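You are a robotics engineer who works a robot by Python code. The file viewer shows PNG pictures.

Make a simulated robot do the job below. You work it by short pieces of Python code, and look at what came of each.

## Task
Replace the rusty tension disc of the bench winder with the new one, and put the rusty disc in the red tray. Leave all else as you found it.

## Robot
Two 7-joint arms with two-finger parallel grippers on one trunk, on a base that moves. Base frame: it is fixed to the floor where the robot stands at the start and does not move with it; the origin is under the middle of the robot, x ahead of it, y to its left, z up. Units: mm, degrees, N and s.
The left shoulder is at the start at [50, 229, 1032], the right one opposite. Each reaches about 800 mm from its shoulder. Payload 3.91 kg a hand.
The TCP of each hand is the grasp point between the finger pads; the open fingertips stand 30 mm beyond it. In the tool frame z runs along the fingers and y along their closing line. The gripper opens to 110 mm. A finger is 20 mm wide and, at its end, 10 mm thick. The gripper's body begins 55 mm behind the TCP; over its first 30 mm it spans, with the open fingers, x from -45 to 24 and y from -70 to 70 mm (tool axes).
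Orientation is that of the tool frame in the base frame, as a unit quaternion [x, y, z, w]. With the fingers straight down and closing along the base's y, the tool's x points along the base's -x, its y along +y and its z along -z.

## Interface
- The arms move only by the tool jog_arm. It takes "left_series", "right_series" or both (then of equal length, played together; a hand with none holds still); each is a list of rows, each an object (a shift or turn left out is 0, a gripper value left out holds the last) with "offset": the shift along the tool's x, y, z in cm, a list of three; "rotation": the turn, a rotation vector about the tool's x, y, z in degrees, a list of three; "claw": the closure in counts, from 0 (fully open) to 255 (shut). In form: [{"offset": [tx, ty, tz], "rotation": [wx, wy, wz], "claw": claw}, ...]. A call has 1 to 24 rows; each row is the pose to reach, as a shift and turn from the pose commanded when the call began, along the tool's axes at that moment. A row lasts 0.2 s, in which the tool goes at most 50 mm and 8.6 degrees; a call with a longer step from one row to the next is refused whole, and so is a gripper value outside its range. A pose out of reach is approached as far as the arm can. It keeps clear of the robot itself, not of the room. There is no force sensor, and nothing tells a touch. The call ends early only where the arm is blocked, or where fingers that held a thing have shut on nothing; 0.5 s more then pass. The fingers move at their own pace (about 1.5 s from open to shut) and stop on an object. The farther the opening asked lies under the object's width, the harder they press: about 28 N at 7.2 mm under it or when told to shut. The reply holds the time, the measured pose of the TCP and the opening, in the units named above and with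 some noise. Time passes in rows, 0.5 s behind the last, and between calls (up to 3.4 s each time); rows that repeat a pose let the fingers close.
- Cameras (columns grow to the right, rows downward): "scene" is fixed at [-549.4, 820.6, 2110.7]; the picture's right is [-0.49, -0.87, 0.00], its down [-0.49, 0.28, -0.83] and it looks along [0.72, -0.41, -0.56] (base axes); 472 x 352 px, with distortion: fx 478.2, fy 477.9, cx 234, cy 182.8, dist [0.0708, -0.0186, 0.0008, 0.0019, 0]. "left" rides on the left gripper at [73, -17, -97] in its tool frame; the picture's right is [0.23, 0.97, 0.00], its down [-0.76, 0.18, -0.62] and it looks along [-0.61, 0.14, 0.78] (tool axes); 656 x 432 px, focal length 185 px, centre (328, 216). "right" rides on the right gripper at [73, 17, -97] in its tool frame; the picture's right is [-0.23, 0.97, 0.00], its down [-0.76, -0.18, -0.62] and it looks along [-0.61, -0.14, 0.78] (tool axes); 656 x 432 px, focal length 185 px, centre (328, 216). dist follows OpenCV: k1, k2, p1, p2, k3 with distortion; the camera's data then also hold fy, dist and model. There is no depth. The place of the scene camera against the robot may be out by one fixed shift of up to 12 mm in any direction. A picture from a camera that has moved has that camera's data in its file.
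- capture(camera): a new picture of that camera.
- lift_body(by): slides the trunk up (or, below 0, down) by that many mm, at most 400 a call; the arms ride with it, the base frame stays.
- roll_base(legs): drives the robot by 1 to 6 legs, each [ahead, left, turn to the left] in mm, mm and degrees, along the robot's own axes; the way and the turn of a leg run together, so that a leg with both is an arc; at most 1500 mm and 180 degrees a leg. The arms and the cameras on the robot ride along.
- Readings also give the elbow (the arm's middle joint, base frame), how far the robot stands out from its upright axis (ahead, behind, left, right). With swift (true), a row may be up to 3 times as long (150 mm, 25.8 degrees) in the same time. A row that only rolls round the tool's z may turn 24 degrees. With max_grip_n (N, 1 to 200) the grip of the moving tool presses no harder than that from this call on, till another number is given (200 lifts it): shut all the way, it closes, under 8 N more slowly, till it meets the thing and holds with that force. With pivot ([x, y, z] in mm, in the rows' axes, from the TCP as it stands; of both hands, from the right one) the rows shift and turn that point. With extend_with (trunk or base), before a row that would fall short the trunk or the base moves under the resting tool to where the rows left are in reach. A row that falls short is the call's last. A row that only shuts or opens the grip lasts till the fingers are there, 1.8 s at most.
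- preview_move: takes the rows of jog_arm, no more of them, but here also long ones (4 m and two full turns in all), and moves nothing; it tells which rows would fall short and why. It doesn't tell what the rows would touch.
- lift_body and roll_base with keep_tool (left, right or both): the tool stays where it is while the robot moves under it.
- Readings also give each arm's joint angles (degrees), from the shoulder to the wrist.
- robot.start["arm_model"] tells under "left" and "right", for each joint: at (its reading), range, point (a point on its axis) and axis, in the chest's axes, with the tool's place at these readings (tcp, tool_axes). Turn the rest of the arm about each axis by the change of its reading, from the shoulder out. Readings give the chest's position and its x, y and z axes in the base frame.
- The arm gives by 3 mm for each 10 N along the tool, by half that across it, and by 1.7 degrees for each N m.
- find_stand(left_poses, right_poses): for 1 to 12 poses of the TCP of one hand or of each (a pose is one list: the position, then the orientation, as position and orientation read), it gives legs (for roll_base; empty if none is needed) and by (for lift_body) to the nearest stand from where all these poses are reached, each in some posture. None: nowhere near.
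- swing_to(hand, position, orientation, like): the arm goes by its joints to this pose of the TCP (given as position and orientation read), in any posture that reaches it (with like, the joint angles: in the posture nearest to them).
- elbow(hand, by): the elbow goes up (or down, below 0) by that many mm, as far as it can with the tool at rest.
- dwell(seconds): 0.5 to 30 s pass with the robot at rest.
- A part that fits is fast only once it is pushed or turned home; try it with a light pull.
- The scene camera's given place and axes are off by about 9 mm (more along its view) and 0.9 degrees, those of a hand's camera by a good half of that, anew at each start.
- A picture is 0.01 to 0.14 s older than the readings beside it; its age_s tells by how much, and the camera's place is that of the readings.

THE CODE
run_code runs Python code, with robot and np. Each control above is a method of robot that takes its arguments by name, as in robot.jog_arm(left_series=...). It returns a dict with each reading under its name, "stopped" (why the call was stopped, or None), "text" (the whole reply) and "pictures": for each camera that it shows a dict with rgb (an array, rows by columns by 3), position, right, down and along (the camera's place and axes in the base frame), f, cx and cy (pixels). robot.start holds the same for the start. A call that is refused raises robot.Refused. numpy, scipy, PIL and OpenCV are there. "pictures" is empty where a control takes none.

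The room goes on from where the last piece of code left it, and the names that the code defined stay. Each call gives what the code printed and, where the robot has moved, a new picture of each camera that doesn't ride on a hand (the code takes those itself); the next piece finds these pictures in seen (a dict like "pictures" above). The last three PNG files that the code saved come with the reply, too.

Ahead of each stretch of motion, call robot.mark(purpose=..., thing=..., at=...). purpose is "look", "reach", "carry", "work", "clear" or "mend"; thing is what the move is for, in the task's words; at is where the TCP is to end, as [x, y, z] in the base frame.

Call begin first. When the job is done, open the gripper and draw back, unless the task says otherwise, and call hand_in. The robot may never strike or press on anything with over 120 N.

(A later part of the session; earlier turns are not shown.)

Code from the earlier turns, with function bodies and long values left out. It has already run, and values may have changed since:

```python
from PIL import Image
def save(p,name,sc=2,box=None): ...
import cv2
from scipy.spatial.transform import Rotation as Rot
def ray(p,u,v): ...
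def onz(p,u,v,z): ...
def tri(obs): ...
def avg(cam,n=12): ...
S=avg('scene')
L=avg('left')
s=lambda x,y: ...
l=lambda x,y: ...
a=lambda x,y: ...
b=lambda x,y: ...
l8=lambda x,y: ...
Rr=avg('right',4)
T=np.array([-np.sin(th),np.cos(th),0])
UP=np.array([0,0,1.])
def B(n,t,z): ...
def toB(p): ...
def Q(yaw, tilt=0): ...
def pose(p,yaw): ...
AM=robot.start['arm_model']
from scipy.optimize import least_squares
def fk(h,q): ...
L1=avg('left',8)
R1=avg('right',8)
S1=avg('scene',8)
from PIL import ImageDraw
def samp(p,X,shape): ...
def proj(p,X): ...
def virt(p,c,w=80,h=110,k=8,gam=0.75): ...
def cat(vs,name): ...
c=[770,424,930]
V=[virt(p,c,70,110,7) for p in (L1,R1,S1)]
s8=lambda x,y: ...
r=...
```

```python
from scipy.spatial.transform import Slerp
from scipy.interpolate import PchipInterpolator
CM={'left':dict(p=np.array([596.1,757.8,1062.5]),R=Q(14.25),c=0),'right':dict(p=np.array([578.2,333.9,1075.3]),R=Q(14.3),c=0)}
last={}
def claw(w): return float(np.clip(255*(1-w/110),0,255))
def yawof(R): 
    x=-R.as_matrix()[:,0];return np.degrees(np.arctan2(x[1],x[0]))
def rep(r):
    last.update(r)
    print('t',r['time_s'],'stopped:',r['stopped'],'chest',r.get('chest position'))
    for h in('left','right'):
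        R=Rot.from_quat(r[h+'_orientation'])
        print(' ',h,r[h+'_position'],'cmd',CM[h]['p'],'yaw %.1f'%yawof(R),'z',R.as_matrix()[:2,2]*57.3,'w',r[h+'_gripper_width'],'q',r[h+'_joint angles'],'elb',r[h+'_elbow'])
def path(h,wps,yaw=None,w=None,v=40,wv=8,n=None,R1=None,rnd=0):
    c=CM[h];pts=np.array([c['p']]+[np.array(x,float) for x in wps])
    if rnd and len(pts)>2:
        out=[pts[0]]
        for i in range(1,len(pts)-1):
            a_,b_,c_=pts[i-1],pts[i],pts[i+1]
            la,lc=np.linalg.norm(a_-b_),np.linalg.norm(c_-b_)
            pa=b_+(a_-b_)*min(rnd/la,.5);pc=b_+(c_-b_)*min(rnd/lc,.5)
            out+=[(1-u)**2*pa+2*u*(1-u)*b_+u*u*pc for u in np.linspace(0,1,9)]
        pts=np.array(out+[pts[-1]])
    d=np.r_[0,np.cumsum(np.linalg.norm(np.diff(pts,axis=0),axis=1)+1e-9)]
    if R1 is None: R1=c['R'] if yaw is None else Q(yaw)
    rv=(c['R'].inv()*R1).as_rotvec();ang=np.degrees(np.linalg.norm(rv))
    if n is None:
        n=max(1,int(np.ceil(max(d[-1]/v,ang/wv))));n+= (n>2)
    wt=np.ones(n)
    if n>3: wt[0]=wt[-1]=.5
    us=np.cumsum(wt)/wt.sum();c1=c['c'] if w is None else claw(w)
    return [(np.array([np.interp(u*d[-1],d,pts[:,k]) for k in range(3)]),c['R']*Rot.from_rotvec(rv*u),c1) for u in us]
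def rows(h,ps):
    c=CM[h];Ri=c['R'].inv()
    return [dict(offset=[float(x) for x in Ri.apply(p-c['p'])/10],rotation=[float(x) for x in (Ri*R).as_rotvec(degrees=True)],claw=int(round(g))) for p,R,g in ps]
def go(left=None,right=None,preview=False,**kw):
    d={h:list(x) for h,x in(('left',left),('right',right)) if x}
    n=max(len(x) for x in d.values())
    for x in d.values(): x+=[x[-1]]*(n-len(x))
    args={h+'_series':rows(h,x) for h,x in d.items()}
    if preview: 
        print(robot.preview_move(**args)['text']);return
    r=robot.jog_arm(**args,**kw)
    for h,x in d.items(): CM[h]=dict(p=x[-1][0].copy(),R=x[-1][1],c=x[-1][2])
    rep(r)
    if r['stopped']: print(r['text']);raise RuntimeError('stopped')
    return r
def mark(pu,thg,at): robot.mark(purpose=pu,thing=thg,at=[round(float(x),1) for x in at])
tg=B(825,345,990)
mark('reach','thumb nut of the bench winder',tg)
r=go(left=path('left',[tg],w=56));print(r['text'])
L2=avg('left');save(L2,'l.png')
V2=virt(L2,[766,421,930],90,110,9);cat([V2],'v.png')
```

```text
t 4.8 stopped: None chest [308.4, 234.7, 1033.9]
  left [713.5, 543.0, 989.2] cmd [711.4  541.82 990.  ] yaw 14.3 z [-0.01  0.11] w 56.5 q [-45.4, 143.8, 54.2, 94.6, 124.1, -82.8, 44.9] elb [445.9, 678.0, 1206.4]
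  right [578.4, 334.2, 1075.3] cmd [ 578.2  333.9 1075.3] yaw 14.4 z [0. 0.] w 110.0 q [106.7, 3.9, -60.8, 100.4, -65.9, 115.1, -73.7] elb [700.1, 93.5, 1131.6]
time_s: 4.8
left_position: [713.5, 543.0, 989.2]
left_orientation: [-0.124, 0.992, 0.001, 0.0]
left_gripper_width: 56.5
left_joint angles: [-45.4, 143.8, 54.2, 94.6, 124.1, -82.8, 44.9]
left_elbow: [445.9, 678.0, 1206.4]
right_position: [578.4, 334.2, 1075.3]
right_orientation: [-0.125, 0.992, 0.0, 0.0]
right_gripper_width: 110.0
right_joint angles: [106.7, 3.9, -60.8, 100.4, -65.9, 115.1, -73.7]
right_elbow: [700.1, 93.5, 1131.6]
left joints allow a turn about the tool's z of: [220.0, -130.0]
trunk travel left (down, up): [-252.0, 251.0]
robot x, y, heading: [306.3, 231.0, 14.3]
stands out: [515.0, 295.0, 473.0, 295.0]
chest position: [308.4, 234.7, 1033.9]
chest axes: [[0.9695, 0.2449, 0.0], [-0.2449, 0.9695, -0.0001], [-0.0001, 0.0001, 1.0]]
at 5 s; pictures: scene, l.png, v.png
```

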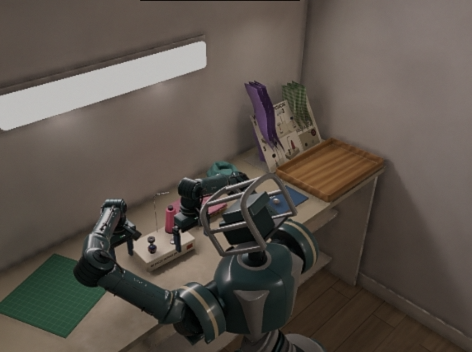

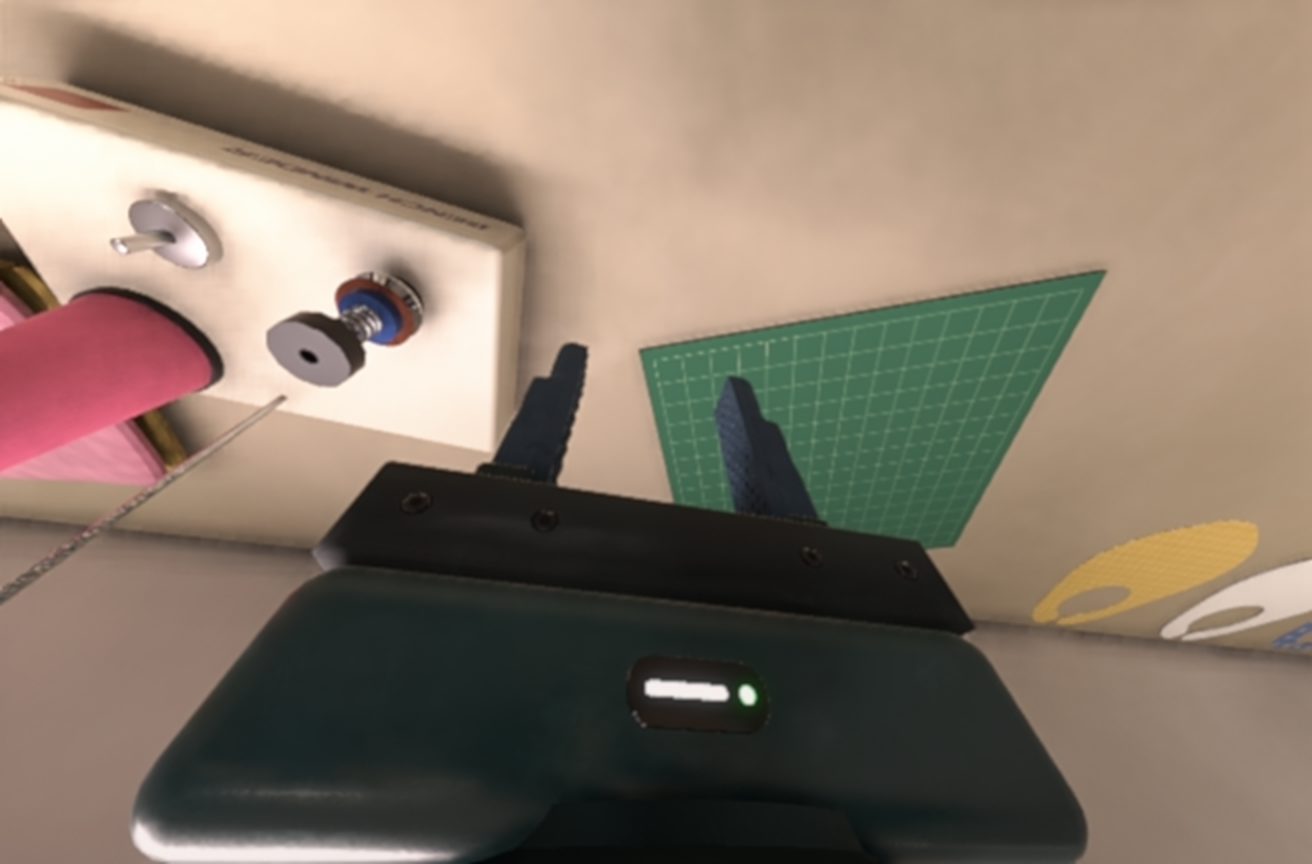

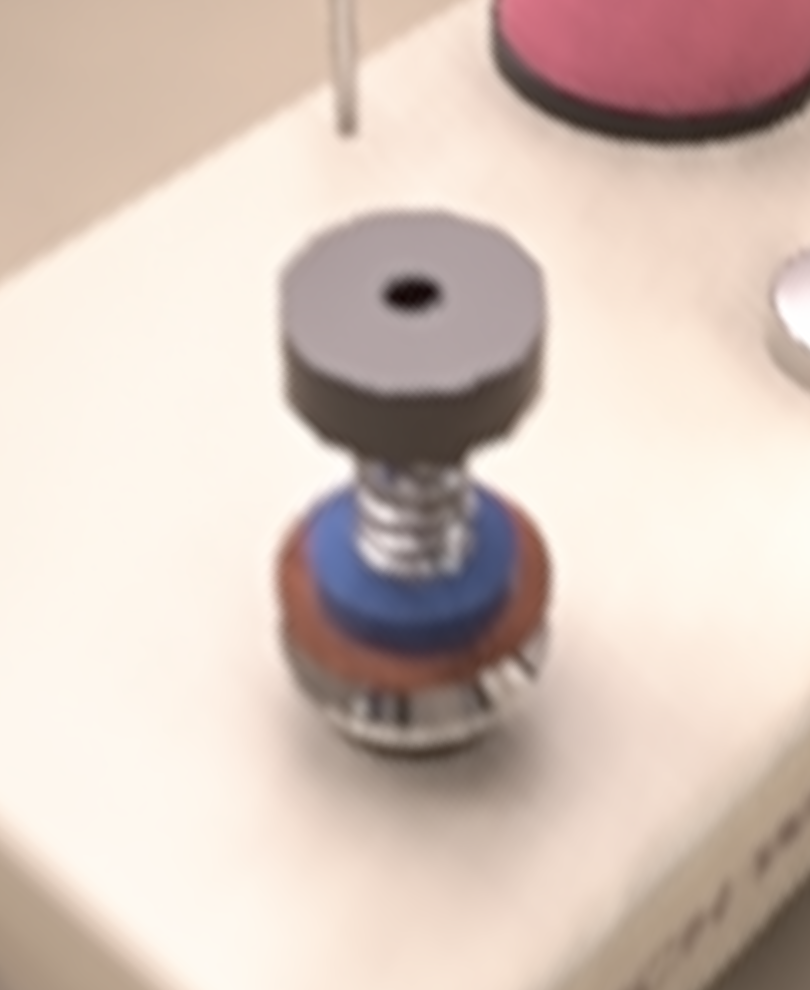

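```python
def crop(p,box,k=10,gam=.6,grid=10):
    x0,y0,x1,y1=box
    im=255*(np.clip(np.asarray(p['rgb'],float)[y0:y1,x0:x1],0,255)/255)**gam
    im=Image.fromarray(im.astype(np.uint8)).resize(((x1-x0)*k,(y1-y0)*k),Image.BICUBIC)
    return dict(p,rgb=np.array(im),f=p['f']*k,cx=(p['cx']-x0+.5)*k-.5,cy=(p['cy']-y0+.5)*k-.5,**({'fy':p['fy']*k} if 'fy' in p else {}))
C1=crop(L1,(200,150,450,280),6);C2=crop(L2,(200,150,450,280),6);C3=crop(R1,(210,140,460,270),6)
cat([C1],'a.png');cat([C2],'b.png');cat([C3],'c.png')
```

```text
at 5 s; pictures: a.png, b.png, c.png
```

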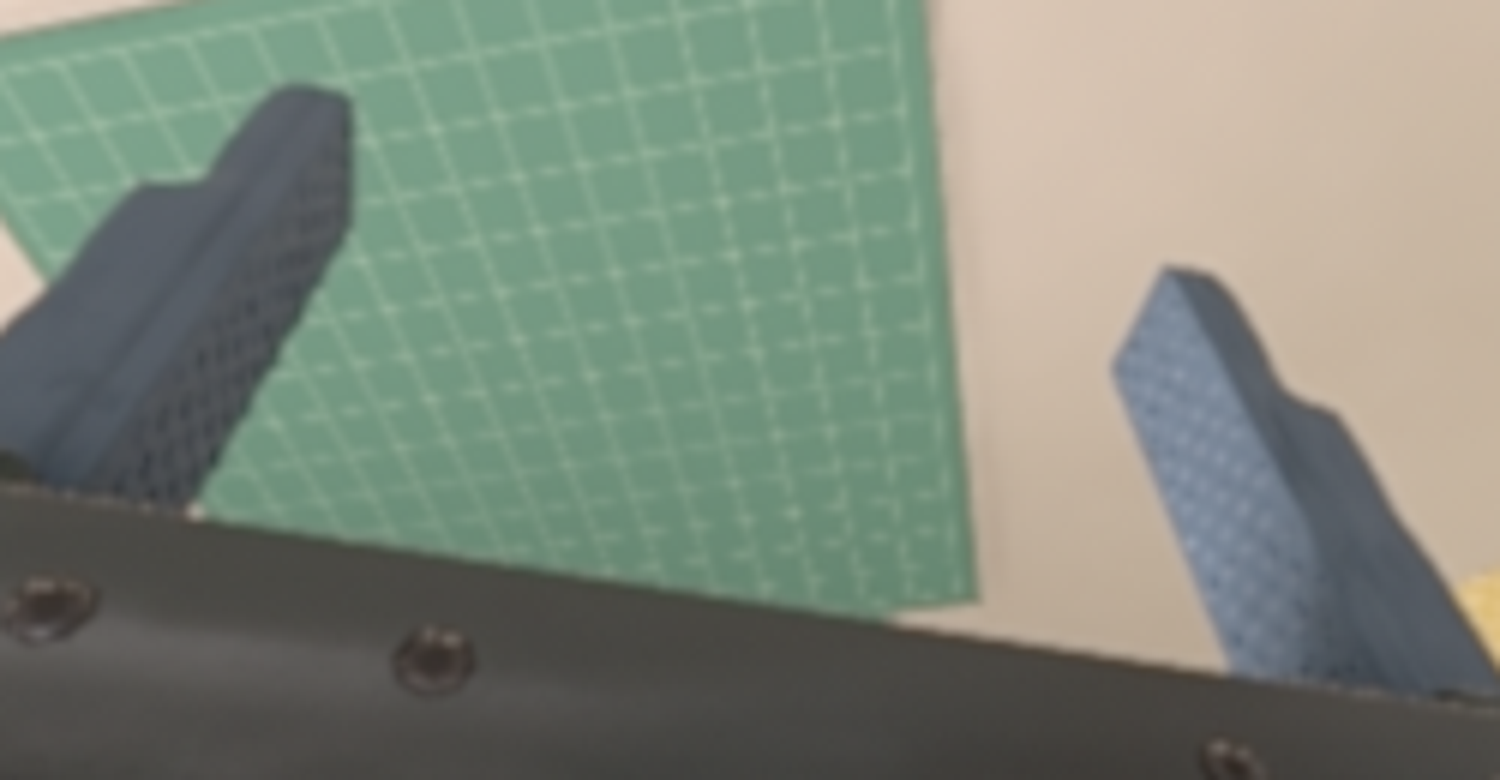

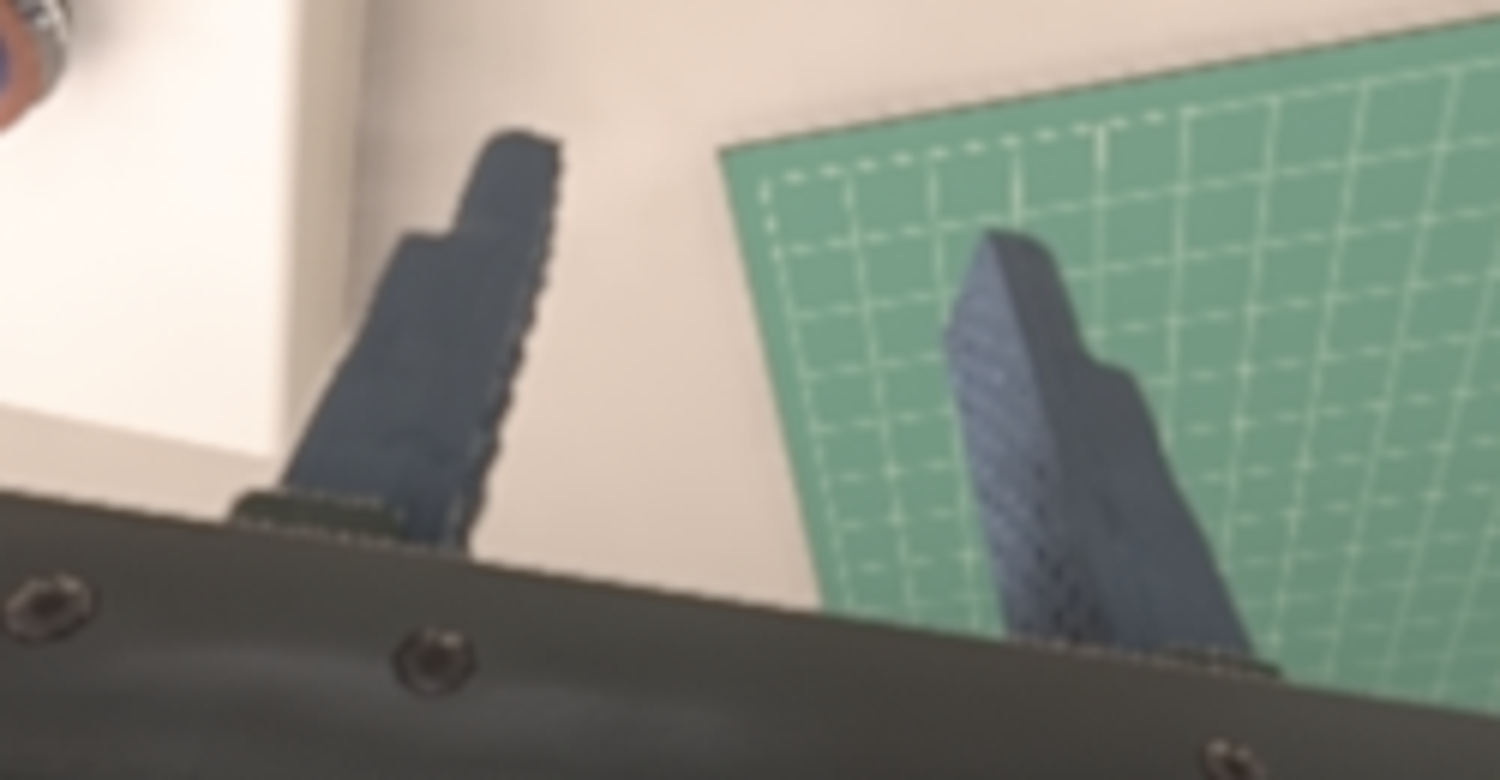

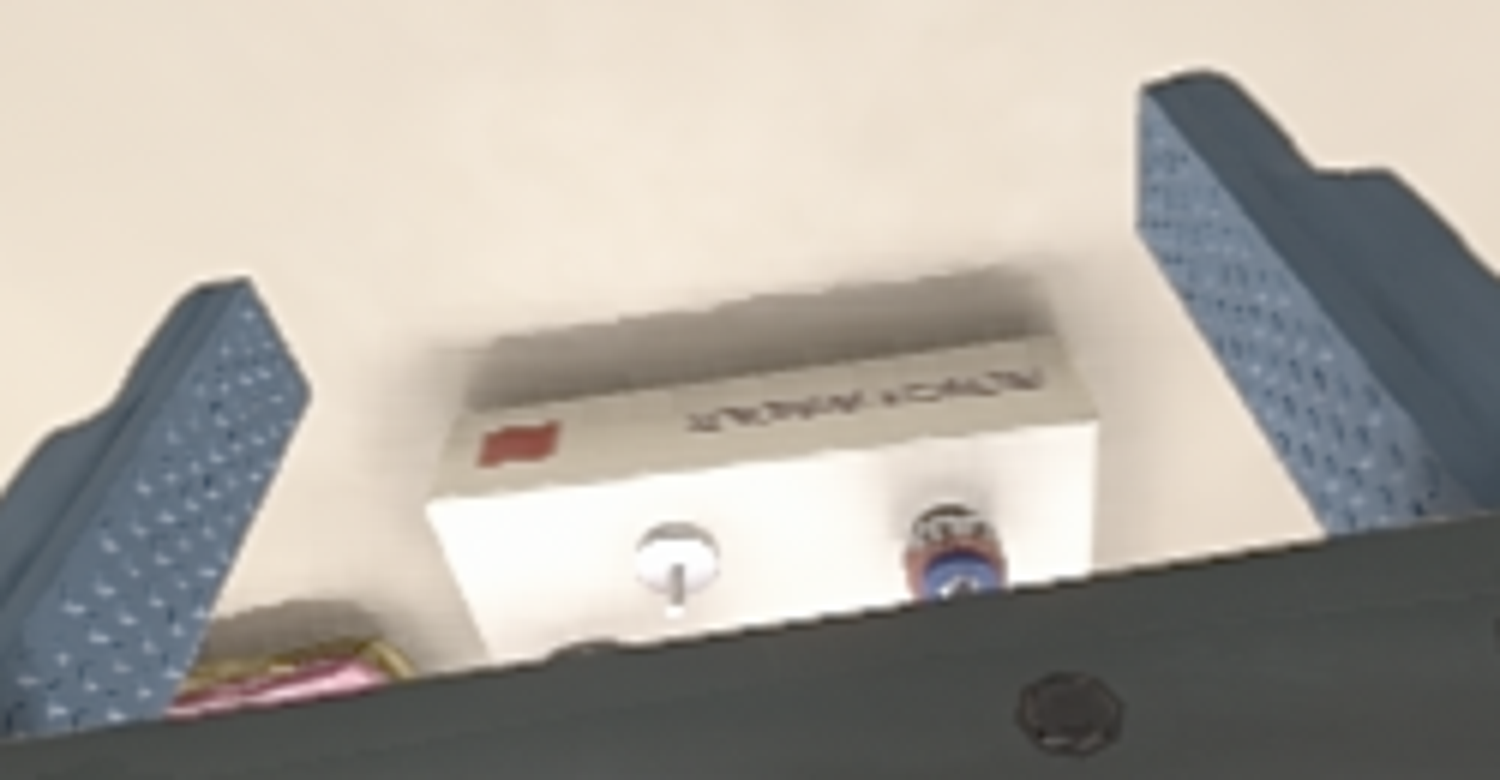

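```python
def Mx(p):
    M=np.array([p['right'],p['down'],p['along']],float).T;U,_,Vt=np.linalg.svd(M);return U@Vt
NOM={}
for h,p in(('left',L2),('right',avg('right',1))):
    Rt=Rot.from_quat(last[h+'_orientation']);print(Rt.inv().apply(p['position']-last[h+'_position']),(Rt.inv().as_matrix()@Mx(p)).T*100)
for h,p in(('left',L),('right',Rr)):
    Rt=Rot.from_quat(robot.start[h+'_orientation']);print(Rt.inv().apply(p['position']-robot.start[h+'_position']),(Rt.inv().as_matrix()@Mx(p)).T*100)
```

```text
[ 73.36 -17.38 -98.65] [[ 22.96  97.33   0.03]
 [-76.12  17.97 -62.31]
 [-60.65  14.29  78.21]]
[ 72.57  17.34 -97.9 ] [[-23.07  97.3    0.08]
 [-76.15 -18.   -62.27]
 [-60.57 -14.43  78.25]]
[ 70.93 -17.05 -98.02] [[ 22.63  97.41  -0.25]
 [-76.09  17.52 -62.48]
 [-60.81  14.33  78.08]]
[ 72.53  16.75 -97.2 ] [[-22.59  97.41   0.07]
 [-76.16 -17.62 -62.36]
 [-60.74 -14.15  78.17]]
at 5 s; pictures: none, as the robot has not moved
```

```python
NOM={'left':dict(position=np.array([72.8,-17.1,-97.4]),right=np.array([.2278,.9737,0]),down=np.array([-.7613,.1781,-.6235]),along=np.array([-.6071,.1420,.7818])),
     'right':dict(position=np.array([72.8,17.1,-97.4]),right=np.array([-.2278,.9737,0]),down=np.array([-.7613,-.1781,-.6235]),along=np.array([-.6071,-.1420,.7818]))}
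def cor(p,e):
    M=Mx(p);M2=M@Rot.from_rotvec(np.radians(e[3:6])).as_matrix()
    return dict(p,position=p['position']+M@e[:3],right=M2[:,0],down=M2[:,1],along=M2[:,2])
def unc(C,x,y,base): # crop px -> raw px
    return (base['cx']+(x-C['cx'])/C['f']*base['f'],base['cy']+(y-C['cy'])/C['f']*base['f'])
FO=[('left',109.8,-1,1,unc(C1,351,97,L)),('left',109.8,-1,-1,unc(C1,353,226,L)),('left',109.8,1,1,unc(C1,1167,266,L)),('left',109.8,1,-1,unc(C1,1112,369,L)),
('left',56.3,-1,1,unc(C2,561,141,L)),('left',56.3,1,1,unc(C2,987,229,L)),('left',56.3,1,-1,unc(C2,943,336,L)),
('right',110,-1,1,unc(C3,247,277,L)),('right',110,-1,-1,unc(C3,312,389,L)),('right',110,1,1,unc(C3,1141,88,L)),('right',110,1,-1,unc(C3,1136,229,L))]
h2=lambda x,y:(x/2-.25,y/2-.25)
def raw(v,p,x,y):
    o,d=ray(v,x,y);return tuple(proj(p,o+100*d)[0])
VIEW={'L':('left',L),'L1':('left',L1),'L2':('left',L2),'R0':('right',Rr),'R1':('right',R1),'S':('scene',S)}
OB={'g1':{'L1':h2(363,319),'L2':unc(C2,719,150,L),'R0':h2(1156,586),'S':s8(82,843)[1:]},
'g2':{'L':h2(907,474),'L1':h2(703,253),'L2':h2(1106,270),'R0':None,'R1':h2(1229,244)},
'g3':{'L1':h2(726,501),'L2':h2(954,546),'R1':h2(1182,464)},
'wf':{'L1':h2(165,236),'L2':h2(503,251),'R1':unc(C3,1096,421,L),'S':a(322,935)[1:]},
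'wb':{'L1':h2(240,400),'L2':h2(493,452),'S':a(100,712)[1:]},
'wire':{'L1':raw(V[0],L1,58,242),'L2':raw(V2,L2,347,130),'S':a(450,565)[1:]},
'rust':{'L1':raw(V[0],L1,288,468),'L2':raw(V2,L2,414,580),'R1':raw(V[1],R1,260,535)},
'pin':{'L2':h2(119,245),'R1':unc(C3,675,610,L)},
'm1':{'L':l8(330,128)[1:],'R1':h2(201,419),'S':b(648,435)[1:]},
'm3':{'L':l8(140,428)[1:],'R1':h2(181,521),'S':b(730,62)[1:]},
'new':{'L':l8(308,328)[1:],'R1':h2(205,480),'S':b(612,252)[1:]},
}
OB['g1'].pop('R0');OB['g2'].pop('R0');OB['g1']['R0']=h2(1102,513);OB['g3']['R0']=h2(1156,586)
for k,o in OB.items(): print(k,list(o),tri([(VIEW[v][1],*uv) for v,uv in o.items()]))
```

```text
g1 ['L1', 'L2', 'S', 'R0'] (array([756.29, 554.13, 846.35]), [1.2, 2.4, 6.5, 6.5])
g2 ['L', 'L1', 'L2', 'R1'] (array([570.76, 787.48, 846.43]), [3.4, 4.4, 3.7, 10.3])
g3 ['L1', 'L2', 'R1', 'R0'] (array([741.14, 746.04, 951.25]), [130.6, 12.7, 42.1, 177.2])
wf ['L1', 'L2', 'R1', 'S'] (array([719.43, 461.64, 892.29]), [1.2, 0.3, 8.2, 7.6])
wb ['L1', 'L2', 'S'] (array([851.37, 486.63, 896.3 ]), [2.6, 1.3, 3.9])
wire ['L1', 'L2', 'S'] (array([861.13, 364.54, 899.62]), [2.1, 1.3, 3.2])
rust ['L1', 'L2', 'R1'] (array([765.11, 418.72, 912.34]), [2.6, 2.0, 4.5])
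pin ['L2', 'R1'] (array([779.66, 324.65, 914.33]), [3.7, 3.7])
m1 ['L', 'R1', 'S'] (array([ 741.17, -127.94,  868.94]), [5.5, 5.2, 3.7])
m3 ['L', 'R1', 'S'] (array([ 918.34, -287.95,  866.27]), [5.2, 8.2, 5.9])
new ['L', 'R1', 'S'] (array([ 818.18, -165.22,  883.67]), [6.0, 7.1, 5.6])
at 5 s; pictures: none, as the robot has not moved
```

```python
OB['g3'].pop('R0')
def BA(verbose=True):
    names=list(OB);vs=[v for v in VIEW if VIEW[v][0]!='scene']
    X0=np.array([tri([(VIEW[v][1],*uv) for v,uv in OB[k].items()])[0] for k in names])
    def unpack(x):
        E={'left':x[0:6],'right':x[6:12],'scene':x[12:18]};fg=x[18:21]
        X=x[21:21+3*len(names)].reshape(-1,3);D=dict(zip(vs,x[21+3*len(names):].reshape(-1,6)));return E,fg,X,D
    def res(x,lab=False):
        E,fg,X,D=unpack(x);o=[];la=[]
        cv={v:cor(p,E[h]+D.get(v,0)) for v,(h,p) in VIEW.items()}
        for k,Xk in zip(names,X):
            for v,uv in OB[k].items(): o.append((proj(cv[v],Xk)[0]-uv)/.6);la.append((k,v))
        ct={h:cor(dict(NOM[h],f=184.6,cx=328,cy=216),E[h]) for h in NOM}
        for h,w,sy,sx,uv in FO:
            o.append((proj(ct[h],[sx*(10+fg[0]),sy*(w/2+fg[1]),30+fg[2]])[0]-uv)/.4);la.append((h,w,sy,sx))
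        if lab: return [(a_,(b_*.5).round(1)) for a_,b_ in zip(la,o) if np.abs(b_).max()>1.3]
        for h in('left','right'): o+=[E[h][:3]/3,E[h][3:]/.4]
        o+=[E['scene'][:3]/8,E['scene'][3:]/.6,fg/np.array([.7,.4,.5])]
        for v in vs:o+=[D[v][:3]/.8,D[v][3:]/.1]
        return np.concatenate(o)
    sol=least_squares(res,np.r_[np.zeros(21),X0.ravel(),np.zeros(6*len(vs))],loss='soft_l1',f_scale=1.5)
    E,fg,X,D=unpack(sol.x);sd=np.sqrt(np.diag(np.linalg.inv(sol.jac.T@sol.jac)))
    if verbose: print(E,fg,'sd',sd[:12]);print(dict(zip(names,X)));print(D);print(res(sol.x,True))
    return E,dict(zip(names,X)),D
E,PT,D=BA()
L2c=cor(L2,E['left']+D['L2']);L1c=cor(L1,E['left']+D['L1']);R1c=cor(R1,E['right']+D['R1']);Sc=cor(S,E['scene'])
def zat(p,u,v,xy):
    o,d=ray(p,u,v);k=((xy-o[:2])@d[:2])/(d[:2]@d[:2]);X=o+k*d;return X
post=PT['rust'][:2]
print('nut top',zat(L2c,*raw(V2,L2,412,293),post),zat(Sc,*a(375,645)[1:],post))
```

```text
{'left': array([ 0.34, -0.14, -6.3 , -0.09,  0.12,  0.2 ]), 'right': array([ 3.15,  3.  ,  5.97, -0.77,  0.03, -0.18]), 'scene': array([ 0.32,  1.67, -2.72,  0.02,  0.13, -0.41])} [-0.75  0.58  0.04] sd [0.53 0.72 1.3  0.23 0.17 0.12 0.5  0.8  1.14 0.28 0.16 0.12]
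{'g1': array([753.65, 551.11, 848.6 ]), 'g2': array([570.64, 787.41, 850.17]), 'g3': array([806.05, 967.75, 851.52]), 'wf': array([716.57, 460.18, 894.83]), 'wb': array([847.75, 484.54, 897.68]), 'wire': array([858.93, 360.55, 899.64]), 'rust': array([761.06, 419.07, 919.95]), 'pin': array([773.32, 329.  , 926.3 ]), 'm1': array([ 758.36, -148.38,  855.8 ]), 'm3': array([ 934.67, -305.33,  858.27]), 'new': array([ 834.66, -183.05,  873.37])}
{'L': array([ 0.03,  0.06, -0.06, -0.01, -0.  , -0.02]), 'L1': array([ 0.16, -0.08, -0.44,  0.02, -0.  , -0.07]), 'L2': array([-0.29, -0.2 ,  0.18,  0.  ,  0.02,  0.05]), 'R0': array([ 0.08,  0.02, -0.1 , -0.01,  0.03,  0.  ]), 'R1': array([ 0.14,  0.13,  0.36, -0.01, -0.04,  0.06])}
[(('left', 56.3, -1, 1), array([0.7, 0.1]))]
nut top [761.23 419.29 964.08] [761.07 419.1  962.06]
at 5 s; pictures: none, as the robot has not moved
```

```python
def circ(c,r,n=48):
    t=np.linspace(0,2*np.pi,n,endpoint=False);return np.array(c,float)+np.stack([r*np.cos(t),r*np.sin(t),0*t],1)
def over(v,sets,cols=('lime','yellow','cyan','red','magenta','orange','white')):
    im=Image.fromarray(np.clip(v['rgb'],0,255).astype(np.uint8));d=ImageDraw.Draw(im)
    for i,X in enumerate(sets):
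        for u,w in proj(v,X): d.ellipse([u-1,w-1,u+1,w+1],fill=cols[i%len(cols)])
    return dict(v,rgb=np.array(im))
post=np.array([761.1,419.2])
st=[(964,13),(952,13),(926.5,11.5),(920,15.5),(910,15.5),(897,11)]
cat([over(virt(p,[*post,930],70,100,10),[circ([*post,z],r_) for z,r_ in st]) for p in (L2c,L1c)],'v.png')
```

```text
at 5 s; pictures: v.png
```

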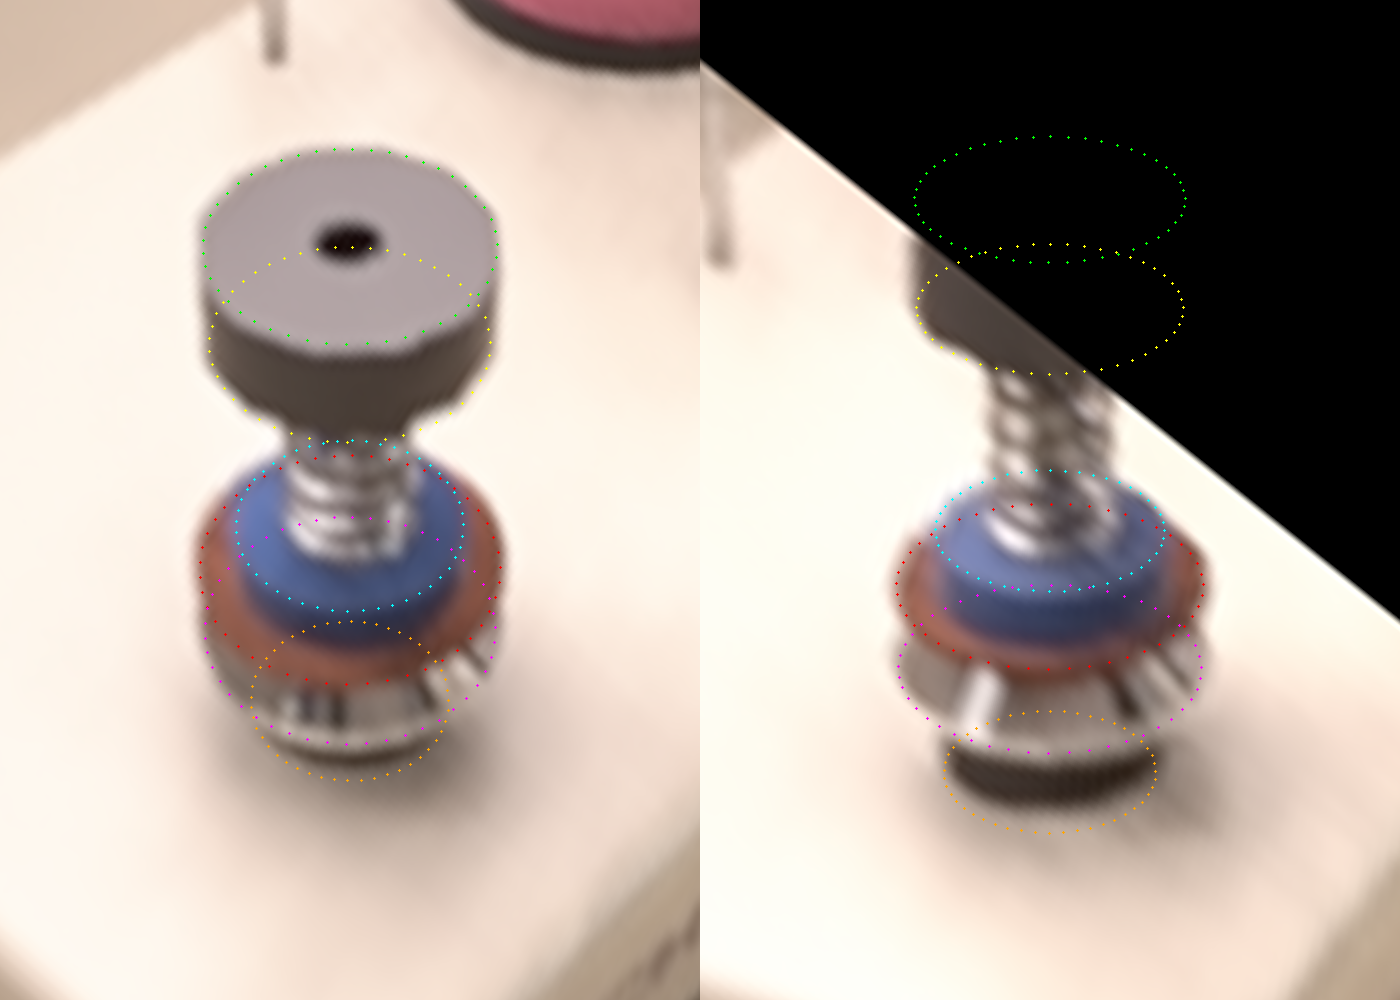

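```python
def top(p,c,w=40,k=16,gam=.75):
    W=int(w*k);u,v=np.meshgrid(np.arange(W)-W/2,np.arange(W)-W/2)
    X=np.array(c,float)+np.stack([u.ravel()/k,-v.ravel()/k,0*u.ravel()],1)
    im=255*(np.clip(samp(p,X,(W,W)),0,255)/255)**gam
    return dict(rgb=im,position=np.array(c,float)+[0,0,1e5],right=np.array([1.,0,0]),down=np.array([0,-1.,0]),along=-UP,f=1e5*k,cx=W/2,cy=W/2)
tp=top(L2c,[*post,964]);cat([tp],'v.png')
def radial(p,c,r0,r1,angs):
    rs=np.arange(r0,r1,.05);A=np.radians(angs)
    X=np.array(c,float)+np.stack([np.outer(np.cos(A),rs).ravel(),np.outer(np.sin(A),rs).ravel(),np.zeros(len(A)*len(rs))],1)
    im=samp(p,X,(len(A),len(rs)));from scipy.ndimage import gaussian_filter1d as gf
    g=np.linalg.norm(gf(im,4,axis=1,order=1),axis=2);return rs[g.argmax(1)],g.max(1)
an=np.arange(0,360,2.);rr,g=radial(L2c,[*post,964],11.5,15,an)
F=np.fft.rfft(rr-rr.mean());print(rr.mean(),np.abs(F[:20])/90)
print('vertex at',(-np.degrees(np.angle(F[12]))/12)%30)
```

```text
13.70138888888892 [0.   0.41 0.06 0.07 0.11 0.08 0.13 0.04 0.09 0.09 0.02 0.06 0.09 0.04
 0.07 0.04 0.03 0.07 0.05 0.01]
vertex at 11.84891451350755
at 5 s; pictures: v.png
```

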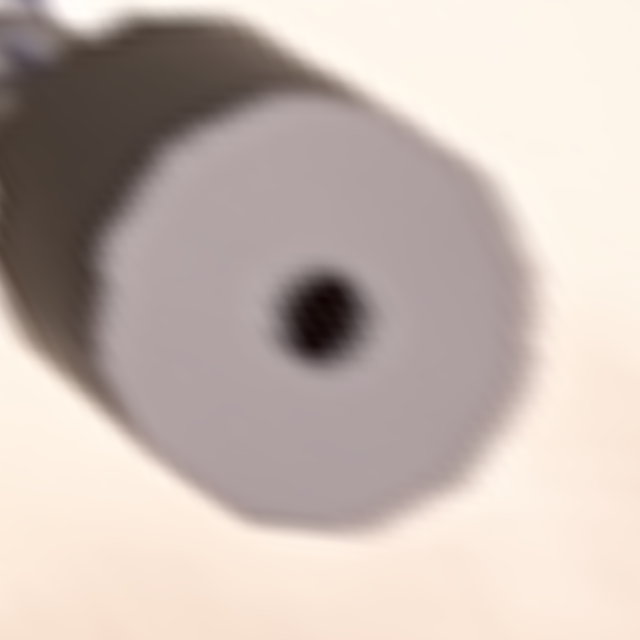

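```python
def tool(h,p):
    Rt=Mx(p)@Mx(NOM[h]).T;return p['position']-Rt@NOM[h]['position'],Rot.from_matrix(Rt)
print(tool('left',L2)[0],tool('left',L1)[0],tool('right',R1)[0])
CM['left']['p']=np.array([712.8,542.4,990.0])
tg=np.array([*post,1005.])
ps=path('left',[[738,478,1012],tg],yaw=-33,w=44,rnd=40,v=30)
go(left=ps,preview=True)
mark('reach','thumb nut of the bench winder',[*post,984])
r=go(left=ps);print([x for x in r['text'].split('\n') if 'allow' in x])
L3=avg('left');print(tool('left',L3)[0]);L3c=cor(L3,E['left']);save(L3,'l.png')
R2=avg('right');R2c=cor(R2,E['right'])
V3=virt(L3c,[*post,950],90,100,9)
cat([over(V3,[circ([*post,z],r_) for z,r_ in [(964,13.5),(953,13.5),(926,12),(920,16),(909.5,16),(900,11),(964,3)]])],'v.png')
```

```text
[712.93 542.67 990.42] [ 596.04  757.56 1062.28] [ 578.23  333.79 1075.59]
left hand would fall short: row 4, 5, 6, 7 (row 4: joint 1, 2 at its end (1 is at the shoulder); short by 21.0 mm and 7.0 degrees; another posture of the arm reaches the last pose; with extend_with the robot looks for a place from which the rows are in reach)
t 6.0 stopped: None chest [308.3, 234.5, 1033.2]
  left [730.5, 488.2, 1005.4] cmd [ 761.1  419.2 1005. ] yaw -7.1 z [0.12 0.11] w 44.2 q [-66.2, 146.9, 86.5, 89.7, 109.7, -99.6, 36.3] elb [504.0, 676.7, 1140.2]
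  right [578.4, 334.0, 1075.4] cmd [ 578.2  333.9 1075.3] yaw 14.4 z [0. 0.] w 110.0 q [106.8, 3.9, -60.7, 100.3, -65.8, 115.2, -73.7] elb [700.1, 93.5, 1131.6]
["left joints allow a turn about the tool's z of: [200.0, -130.0]"]
[ 731.42  488.53 1006.95]
at 6 s; pictures: scene, l.png, v.png
```

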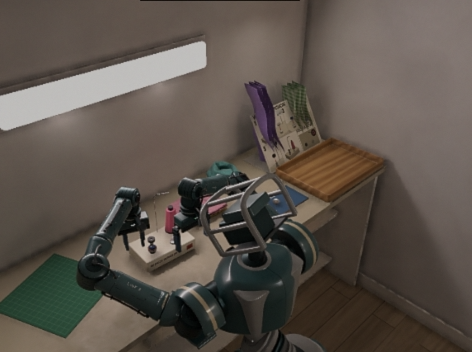

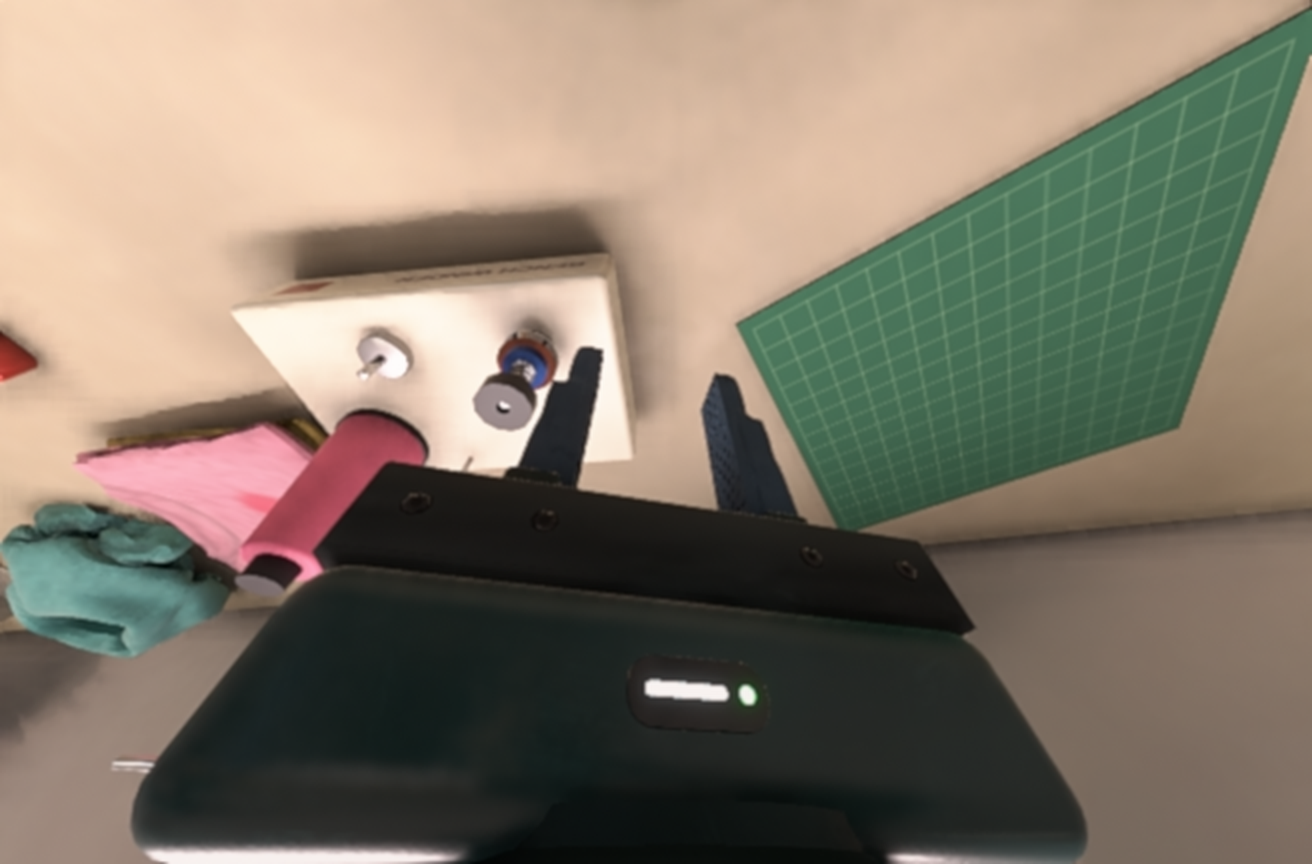

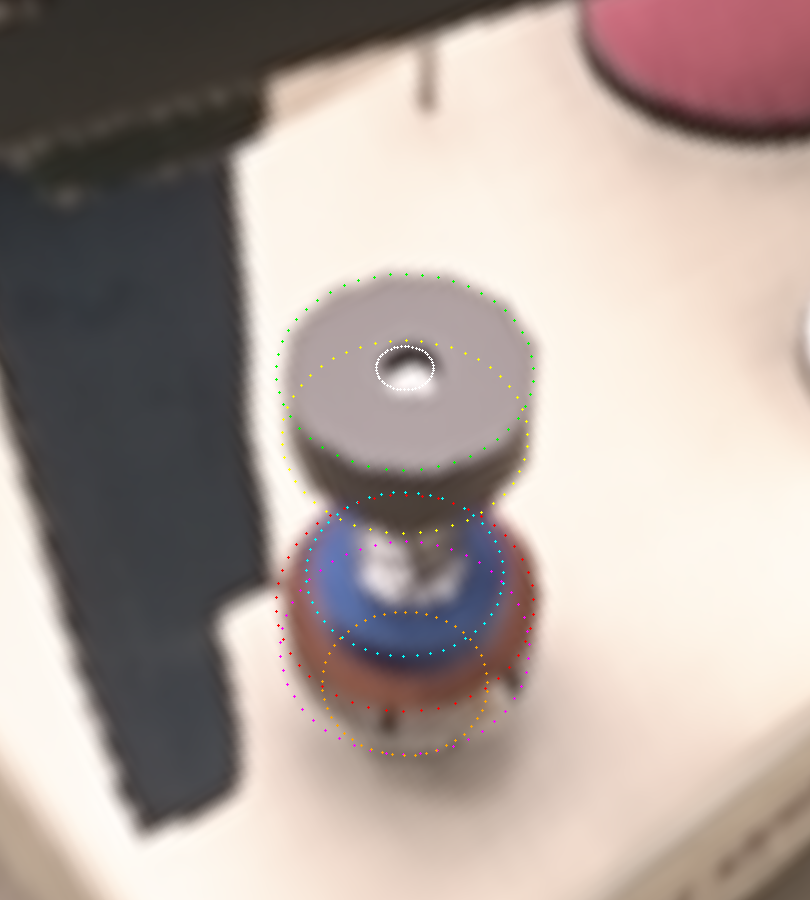

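```python
print(r['text'])
def ik(h,pc,Rc,q0,wm=1.):
    lo,hi=np.array(AM[h]['range']).T
    def f(q):
        p,R,_=fk(h,q)
        m=np.minimum(q-lo,hi-q)
        return np.r_[(p-pc),Rot.from_matrix(R.T@Rc).as_rotvec(degrees=True)*3,wm*np.exp(-m/8),.001*(q-q0)]
    s_=least_squares(f,np.clip(q0,lo+.1,hi-.1),bounds=(lo,hi));q=s_.x
    return q,np.linalg.norm(s_.fun[:3]),np.minimum(q-lo,hi-q).min()
ql=np.array(last['left_joint angles']);qr=np.array(last['right_joint angles'])
np.set_printoptions(precision=1)
for xy in [(488,170),(450,170),(450,190),(430,190),(420,200)]:
    print(xy)
    for z in (965,1020): print('  L',z,ik('left',np.array([*xy,z-1033]),Q(-47).as_matrix(),ql))
    for z in (945,1010): print('  R',z,ik('right',np.array([*xy,z-1033]),Q(10).as_matrix(),qr))
```

```text
time_s: 6.0
left_position: [730.5, 488.2, 1005.4]
left_orientation: [0.062, 0.998, 0.001, 0.001]
left_gripper_width: 44.2
left_joint angles: [-66.2, 146.9, 86.5, 89.7, 109.7, -99.6, 36.3]
left_elbow: [504.0, 676.7, 1140.2]
left hand out of reach, approached as far as the arm can: row 4 (row 4: joint 1, 2 at its end (1 is at the shoulder); short by 19.0 mm and 6.0 degrees)
right_position: [578.4, 334.0, 1075.4]
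right_orientation: [-0.125, 0.992, 0.0, 0.0]
right_gripper_width: 110.0
right_joint angles: [106.8, 3.9, -60.7, 100.3, -65.8, 115.2, -73.7]
right_elbow: [700.1, 93.5, 1131.6]
left joints allow a turn about the tool's z of: [200.0, -130.0]
trunk travel left (down, up): [-252.0, 251.0]
robot x, y, heading: [306.3, 231.0, 14.3]
stands out: [520.0, 295.0, 445.0, 295.0]
chest position: [308.3, 234.5, 1033.2]
chest axes: [[0.9695, 0.245, 0.0001], [-0.245, 0.9695, 0.0001], [-0.0001, -0.0001, 1.0]]
(488, 170)
  L 965 (array([-59.7, 145.3,  68.9,  90.4, 114.5, -87.3,   3.5]), np.float64(0.016404342898212142), np.float64(1.6699116365208226))
  L 1020 (array([-58.7, 146.2,  76.1,  85.2, 115.2, -96.4,   2.7]), np.float64(0.02007581217753082), np.float64(0.7590844982020712))
  R 945 (array([ 103.2,  -23. ,  -90. ,   37.2,  -78.6,   94.7, -129.1]), np.float64(4.840041862207265), np.float64(7.069935747949785e-10))
  R 1010 (array([ 111.1,  -23. ,  -90. ,   34.3,  -72.2,   97.6, -131. ]), np.float64(9.879220004928602), np.float64(6.770051186322235e-11))
(450, 170)
  L 965 (array([-56.1, 141.6,  67.5, 100.1, 115.6, -85.8,   8.5]), np.float64(0.006474981101991949), np.float64(5.39596886938503))
  L 1020 (array([-54.9, 142.3,  74.6,  95.1, 117.7, -94.7,   7.7]), np.float64(0.007322250950454995), np.float64(4.7201498897429985))
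  R 945 (array([ 104.7,  -20.6,  -90.6,   47.7,  -75.9,   94.9, -121.2]), np.float64(0.019496125089638), np.float64(2.4377588317033556))
  R 1010 (array([ 112.7,  -23. ,  -90.1,   39.8,  -69.5,   99.8, -125.4]), np.float64(0.9212358088431326), np.float64(1.9065637957282888e-10))
(450, 190)
  L 965 (array([-54.1, 139.2,  64.7, 100.7, 116. , -85.3,   5.8]), np.float64(0.0036038059037584963), np.float64(7.8255025947671015))
  L 1020 (array([-52.9, 139.8,  71.8,  95.7, 118.1, -94.3,   5. ]), np.float64(0.003993148752317708), np.float64(7.185346128238848))
  R 945 (array([ 104.4,  -23. ,  -90. ,   45. ,  -76.7,   93.7, -121.4]), np.float64(4.416479739501573), np.float64(1.2354206546660862e-10))
  R 1010 (array([ 112.9,  -23. ,  -90. ,   41.5,  -69.3,   96.4, -123.7]), np.float64(8.799988346210279), np.float64(5.324594098965463e-10))
(430, 190)
  L 965 (array([-52.1, 137.3,  64.2, 105.5, 116.4, -84.8,   8.3]), np.float64(0.002257014093568993), np.float64(9.740894701545102))
  L 1020 (array([-50.8, 137.8,  71.2, 100.5, 119.3, -93.7,   7.5]), np.float64(0.0024345449690202), np.float64(9.157838790929787))
  R 945 (array([ 105. ,  -23. ,  -90. ,   48.3,  -75.7,   94.5, -118.1]), np.float64(0.8342444490771681), np.float64(1.0611316270114912e-09))
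  R 1010 (array([ 113.9,  -23. ,  -90. ,   44.5,  -67.9,   97.1, -120.7]), np.float64(4.913073262435652), np.float64(6.507150374090998e-11))
(420, 200)
  L 965 (array([-50.1, 135.1,  62.5, 108.1, 116.6, -84.5,   8.1]), np.float64(0.0013270781521938391), np.float64(11.93715198811185))
  L 1020 (array([-48.7, 135.7,  69.4, 103. , 119.9, -93.3,   7.2]), np.float64(0.0014115040015640627), np.float64(11.346475394857691))
  R 945 (array([ 105.5,  -23. ,  -90. ,   50.6,  -75.2,   93. , -115.8]), np.float64(3.4531909552305105), np.float64(1.0200409406024846e-09))
  R 1010 (array([ 114.5,  -23. ,  -90. ,   46.8,  -67. ,   95.6, -118.5]), np.float64(7.255661556664686), np.float64(1.287993711684976e-09))
at 6 s; pictures: none, as the robot has not moved
```

```python
for x in (410,430,450,470):
  for y in (110,125,140,155):
    print((x,y),[ '%.1f/%.1f'%ik('left',np.array([x,y,z-1033]),Q(-47).as_matrix(),ql)[1:] for z in (965,1010)],['%.1f/%.1f'%ik('right',np.array([x,y,z-1033]),Q(10).as_matrix(),qr)[1:] for z in (945,1005)])
S2=avg('scene',6);S2c=cor(S2,E['scene'])
C=crop(S2c,(130,160,370,352),5)
cat([over(C,[circ([306,231,z],r_,80) for z,r_ in [(850,100),(850,150),(1033,100)]])],'v.png')
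```

```text
(410, 110) ['0.0/0.4', '0.0/0.0'] ['0.0/18.1', '0.0/16.9']
(410, 125) ['0.0/2.6', '0.0/2.2'] ['0.0/15.2', '0.0/14.0']
(410, 140) ['0.0/4.7', '0.0/4.4'] ['0.0/12.2', '0.0/11.0']
(410, 155) ['0.0/6.9', '0.0/6.5'] ['0.0/9.1', '0.0/7.7']
(430, 110) ['0.5/0.0', '2.9/0.0'] ['0.0/17.1', '0.0/15.6']
(430, 125) ['0.0/1.1', '0.0/0.6'] ['0.0/14.1', '0.0/12.6']
(430, 140) ['0.0/3.2', '0.0/2.8'] ['0.0/11.1', '0.0/9.5']
(430, 155) ['0.0/5.2', '0.0/4.8'] ['0.0/7.9', '0.0/6.1']
(450, 110) ['4.6/0.0', '7.0/0.0'] ['0.0/15.7', '0.0/14.0']
(450, 125) ['0.1/0.0', '1.2/0.0'] ['0.0/12.7', '0.0/10.9']
(450, 140) ['0.0/1.6', '0.0/1.0'] ['0.0/9.5', '0.0/7.5']
(450, 155) ['0.0/3.5', '0.0/3.0'] ['0.0/6.1', '0.0/3.8']
(470, 110) ['9.2/0.0', '11.6/0.0'] ['0.0/14.0', '0.0/11.9']
(470, 125) ['3.6/0.0', '6.0/0.0'] ['0.0/10.9', '0.0/8.6']
(470, 140) ['0.0/0.0', '0.5/0.0'] ['0.0/7.5', '0.0/4.8']
(470, 155) ['0.0/1.7', '0.0/1.1'] ['0.0/3.7', '0.0/0.6']
at 6 s; pictures: v.png
```

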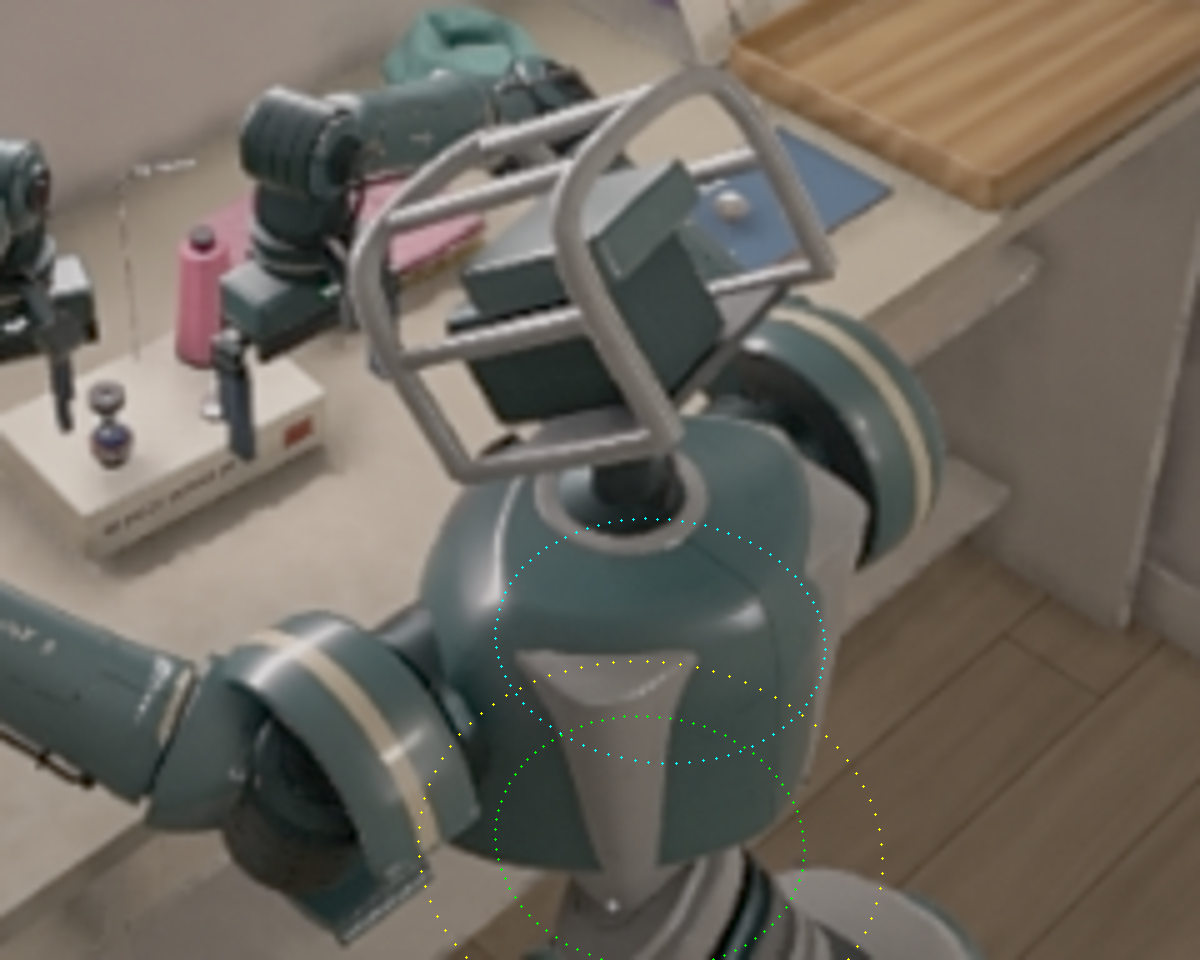

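```python
Lc=cor(L,E['left']);R0c=cor(Rr,E['right'])
X,e=tri([(Lc,*h2(645,289)),(R0c,*h2(827,285))]);print(toB(X),e)
X,e=tri([(Lc,*h2(200,319)),(C,1008,490)]);print(toB(X),e)
o,d=ray(C,1040,260);k=(-1040-o@T)/(d@T);print(toB(o+k*d))
ch=np.array([308.3,234.5]);Rz=Rot.from_euler('z',14.2,degrees=True);print(Rz.inv().apply([*(post-ch),0]))
for z in (0,60,120):print(onz(R0c,270,82,z),onz(R0c,358,57,z))
```

```text
[789.6 282.    8.6] [3.0, 3.0]
[ 796.3 -985.3  133.7] [0.2, 0.2]
[  834.  -1040.    430.2]
[484.3  68.    0. ]
[ 220.4 -261.     0. ] [225.1 192.1   0. ]
[ 220.4 -245.2   60. ] [224.9 184.7  60. ]
[ 220.5 -229.3  120. ] [224.7 177.3 120. ]
at 6 s; pictures: none, as the robot has not moved
```

```python
mark('reach','thumb nut of the bench winder',[*post,984])
r=robot.roll_base(legs=[[50,-85,0]],keep_tool='left');rep(r);print(r['robot x, y, heading'])
def sync(h):
    p=robot.capture(camera=h)['pictures'][h];t_,R_=tool(h,p)
    t2=np.array(last[h+'_position']);CM[h]['p']=(t_+t2)/2;CM[h]['R']=Q((yawof(R_)+yawof(Rot.from_quat(last[h+'_orientation'])))/2);print(h,t_,t2,yawof(CM[h]['R']),R_.as_matrix()[:2,2]*57.3)
sync('left');sync('right')
ps=path('left',[[*post,1005.]],yaw=-33,v=30)
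go(left=ps,preview=True)
```

```text
t 8.7 stopped: None chest [376.2, 164.1, 1033.0]
  left [731.6, 488.5, 1007.5] cmd [ 761.1  419.2 1005. ] yaw -7.2 z [0.1 0.2] w 44.2 q [-63.5, 129.1, 86.4, 104.4, 110.4, -102.2, 33.9] elb [496.3, 660.7, 1127.1]
  right [647.9, 262.8, 1076.7] cmd [ 578.2  333.9 1075.3] yaw 14.0 z [0. 0.] w 110.0 q [106.6, 4.0, -60.8, 100.5, -65.9, 115.1, -73.7] elb [767.4, 19.4, 1132.3]
[377.1, 165.0, 14.1]
left [ 731.8  487.  1006.5] [ 731.6  488.5 1007.5] -7.248196703881171 [-0.   0.2]
right [ 647.4  263.8 1077.2] [ 647.9  262.8 1076.7] 13.996611531640632 [-0. -0.]
every row is in reach
at 9 s; pictures: scene
```

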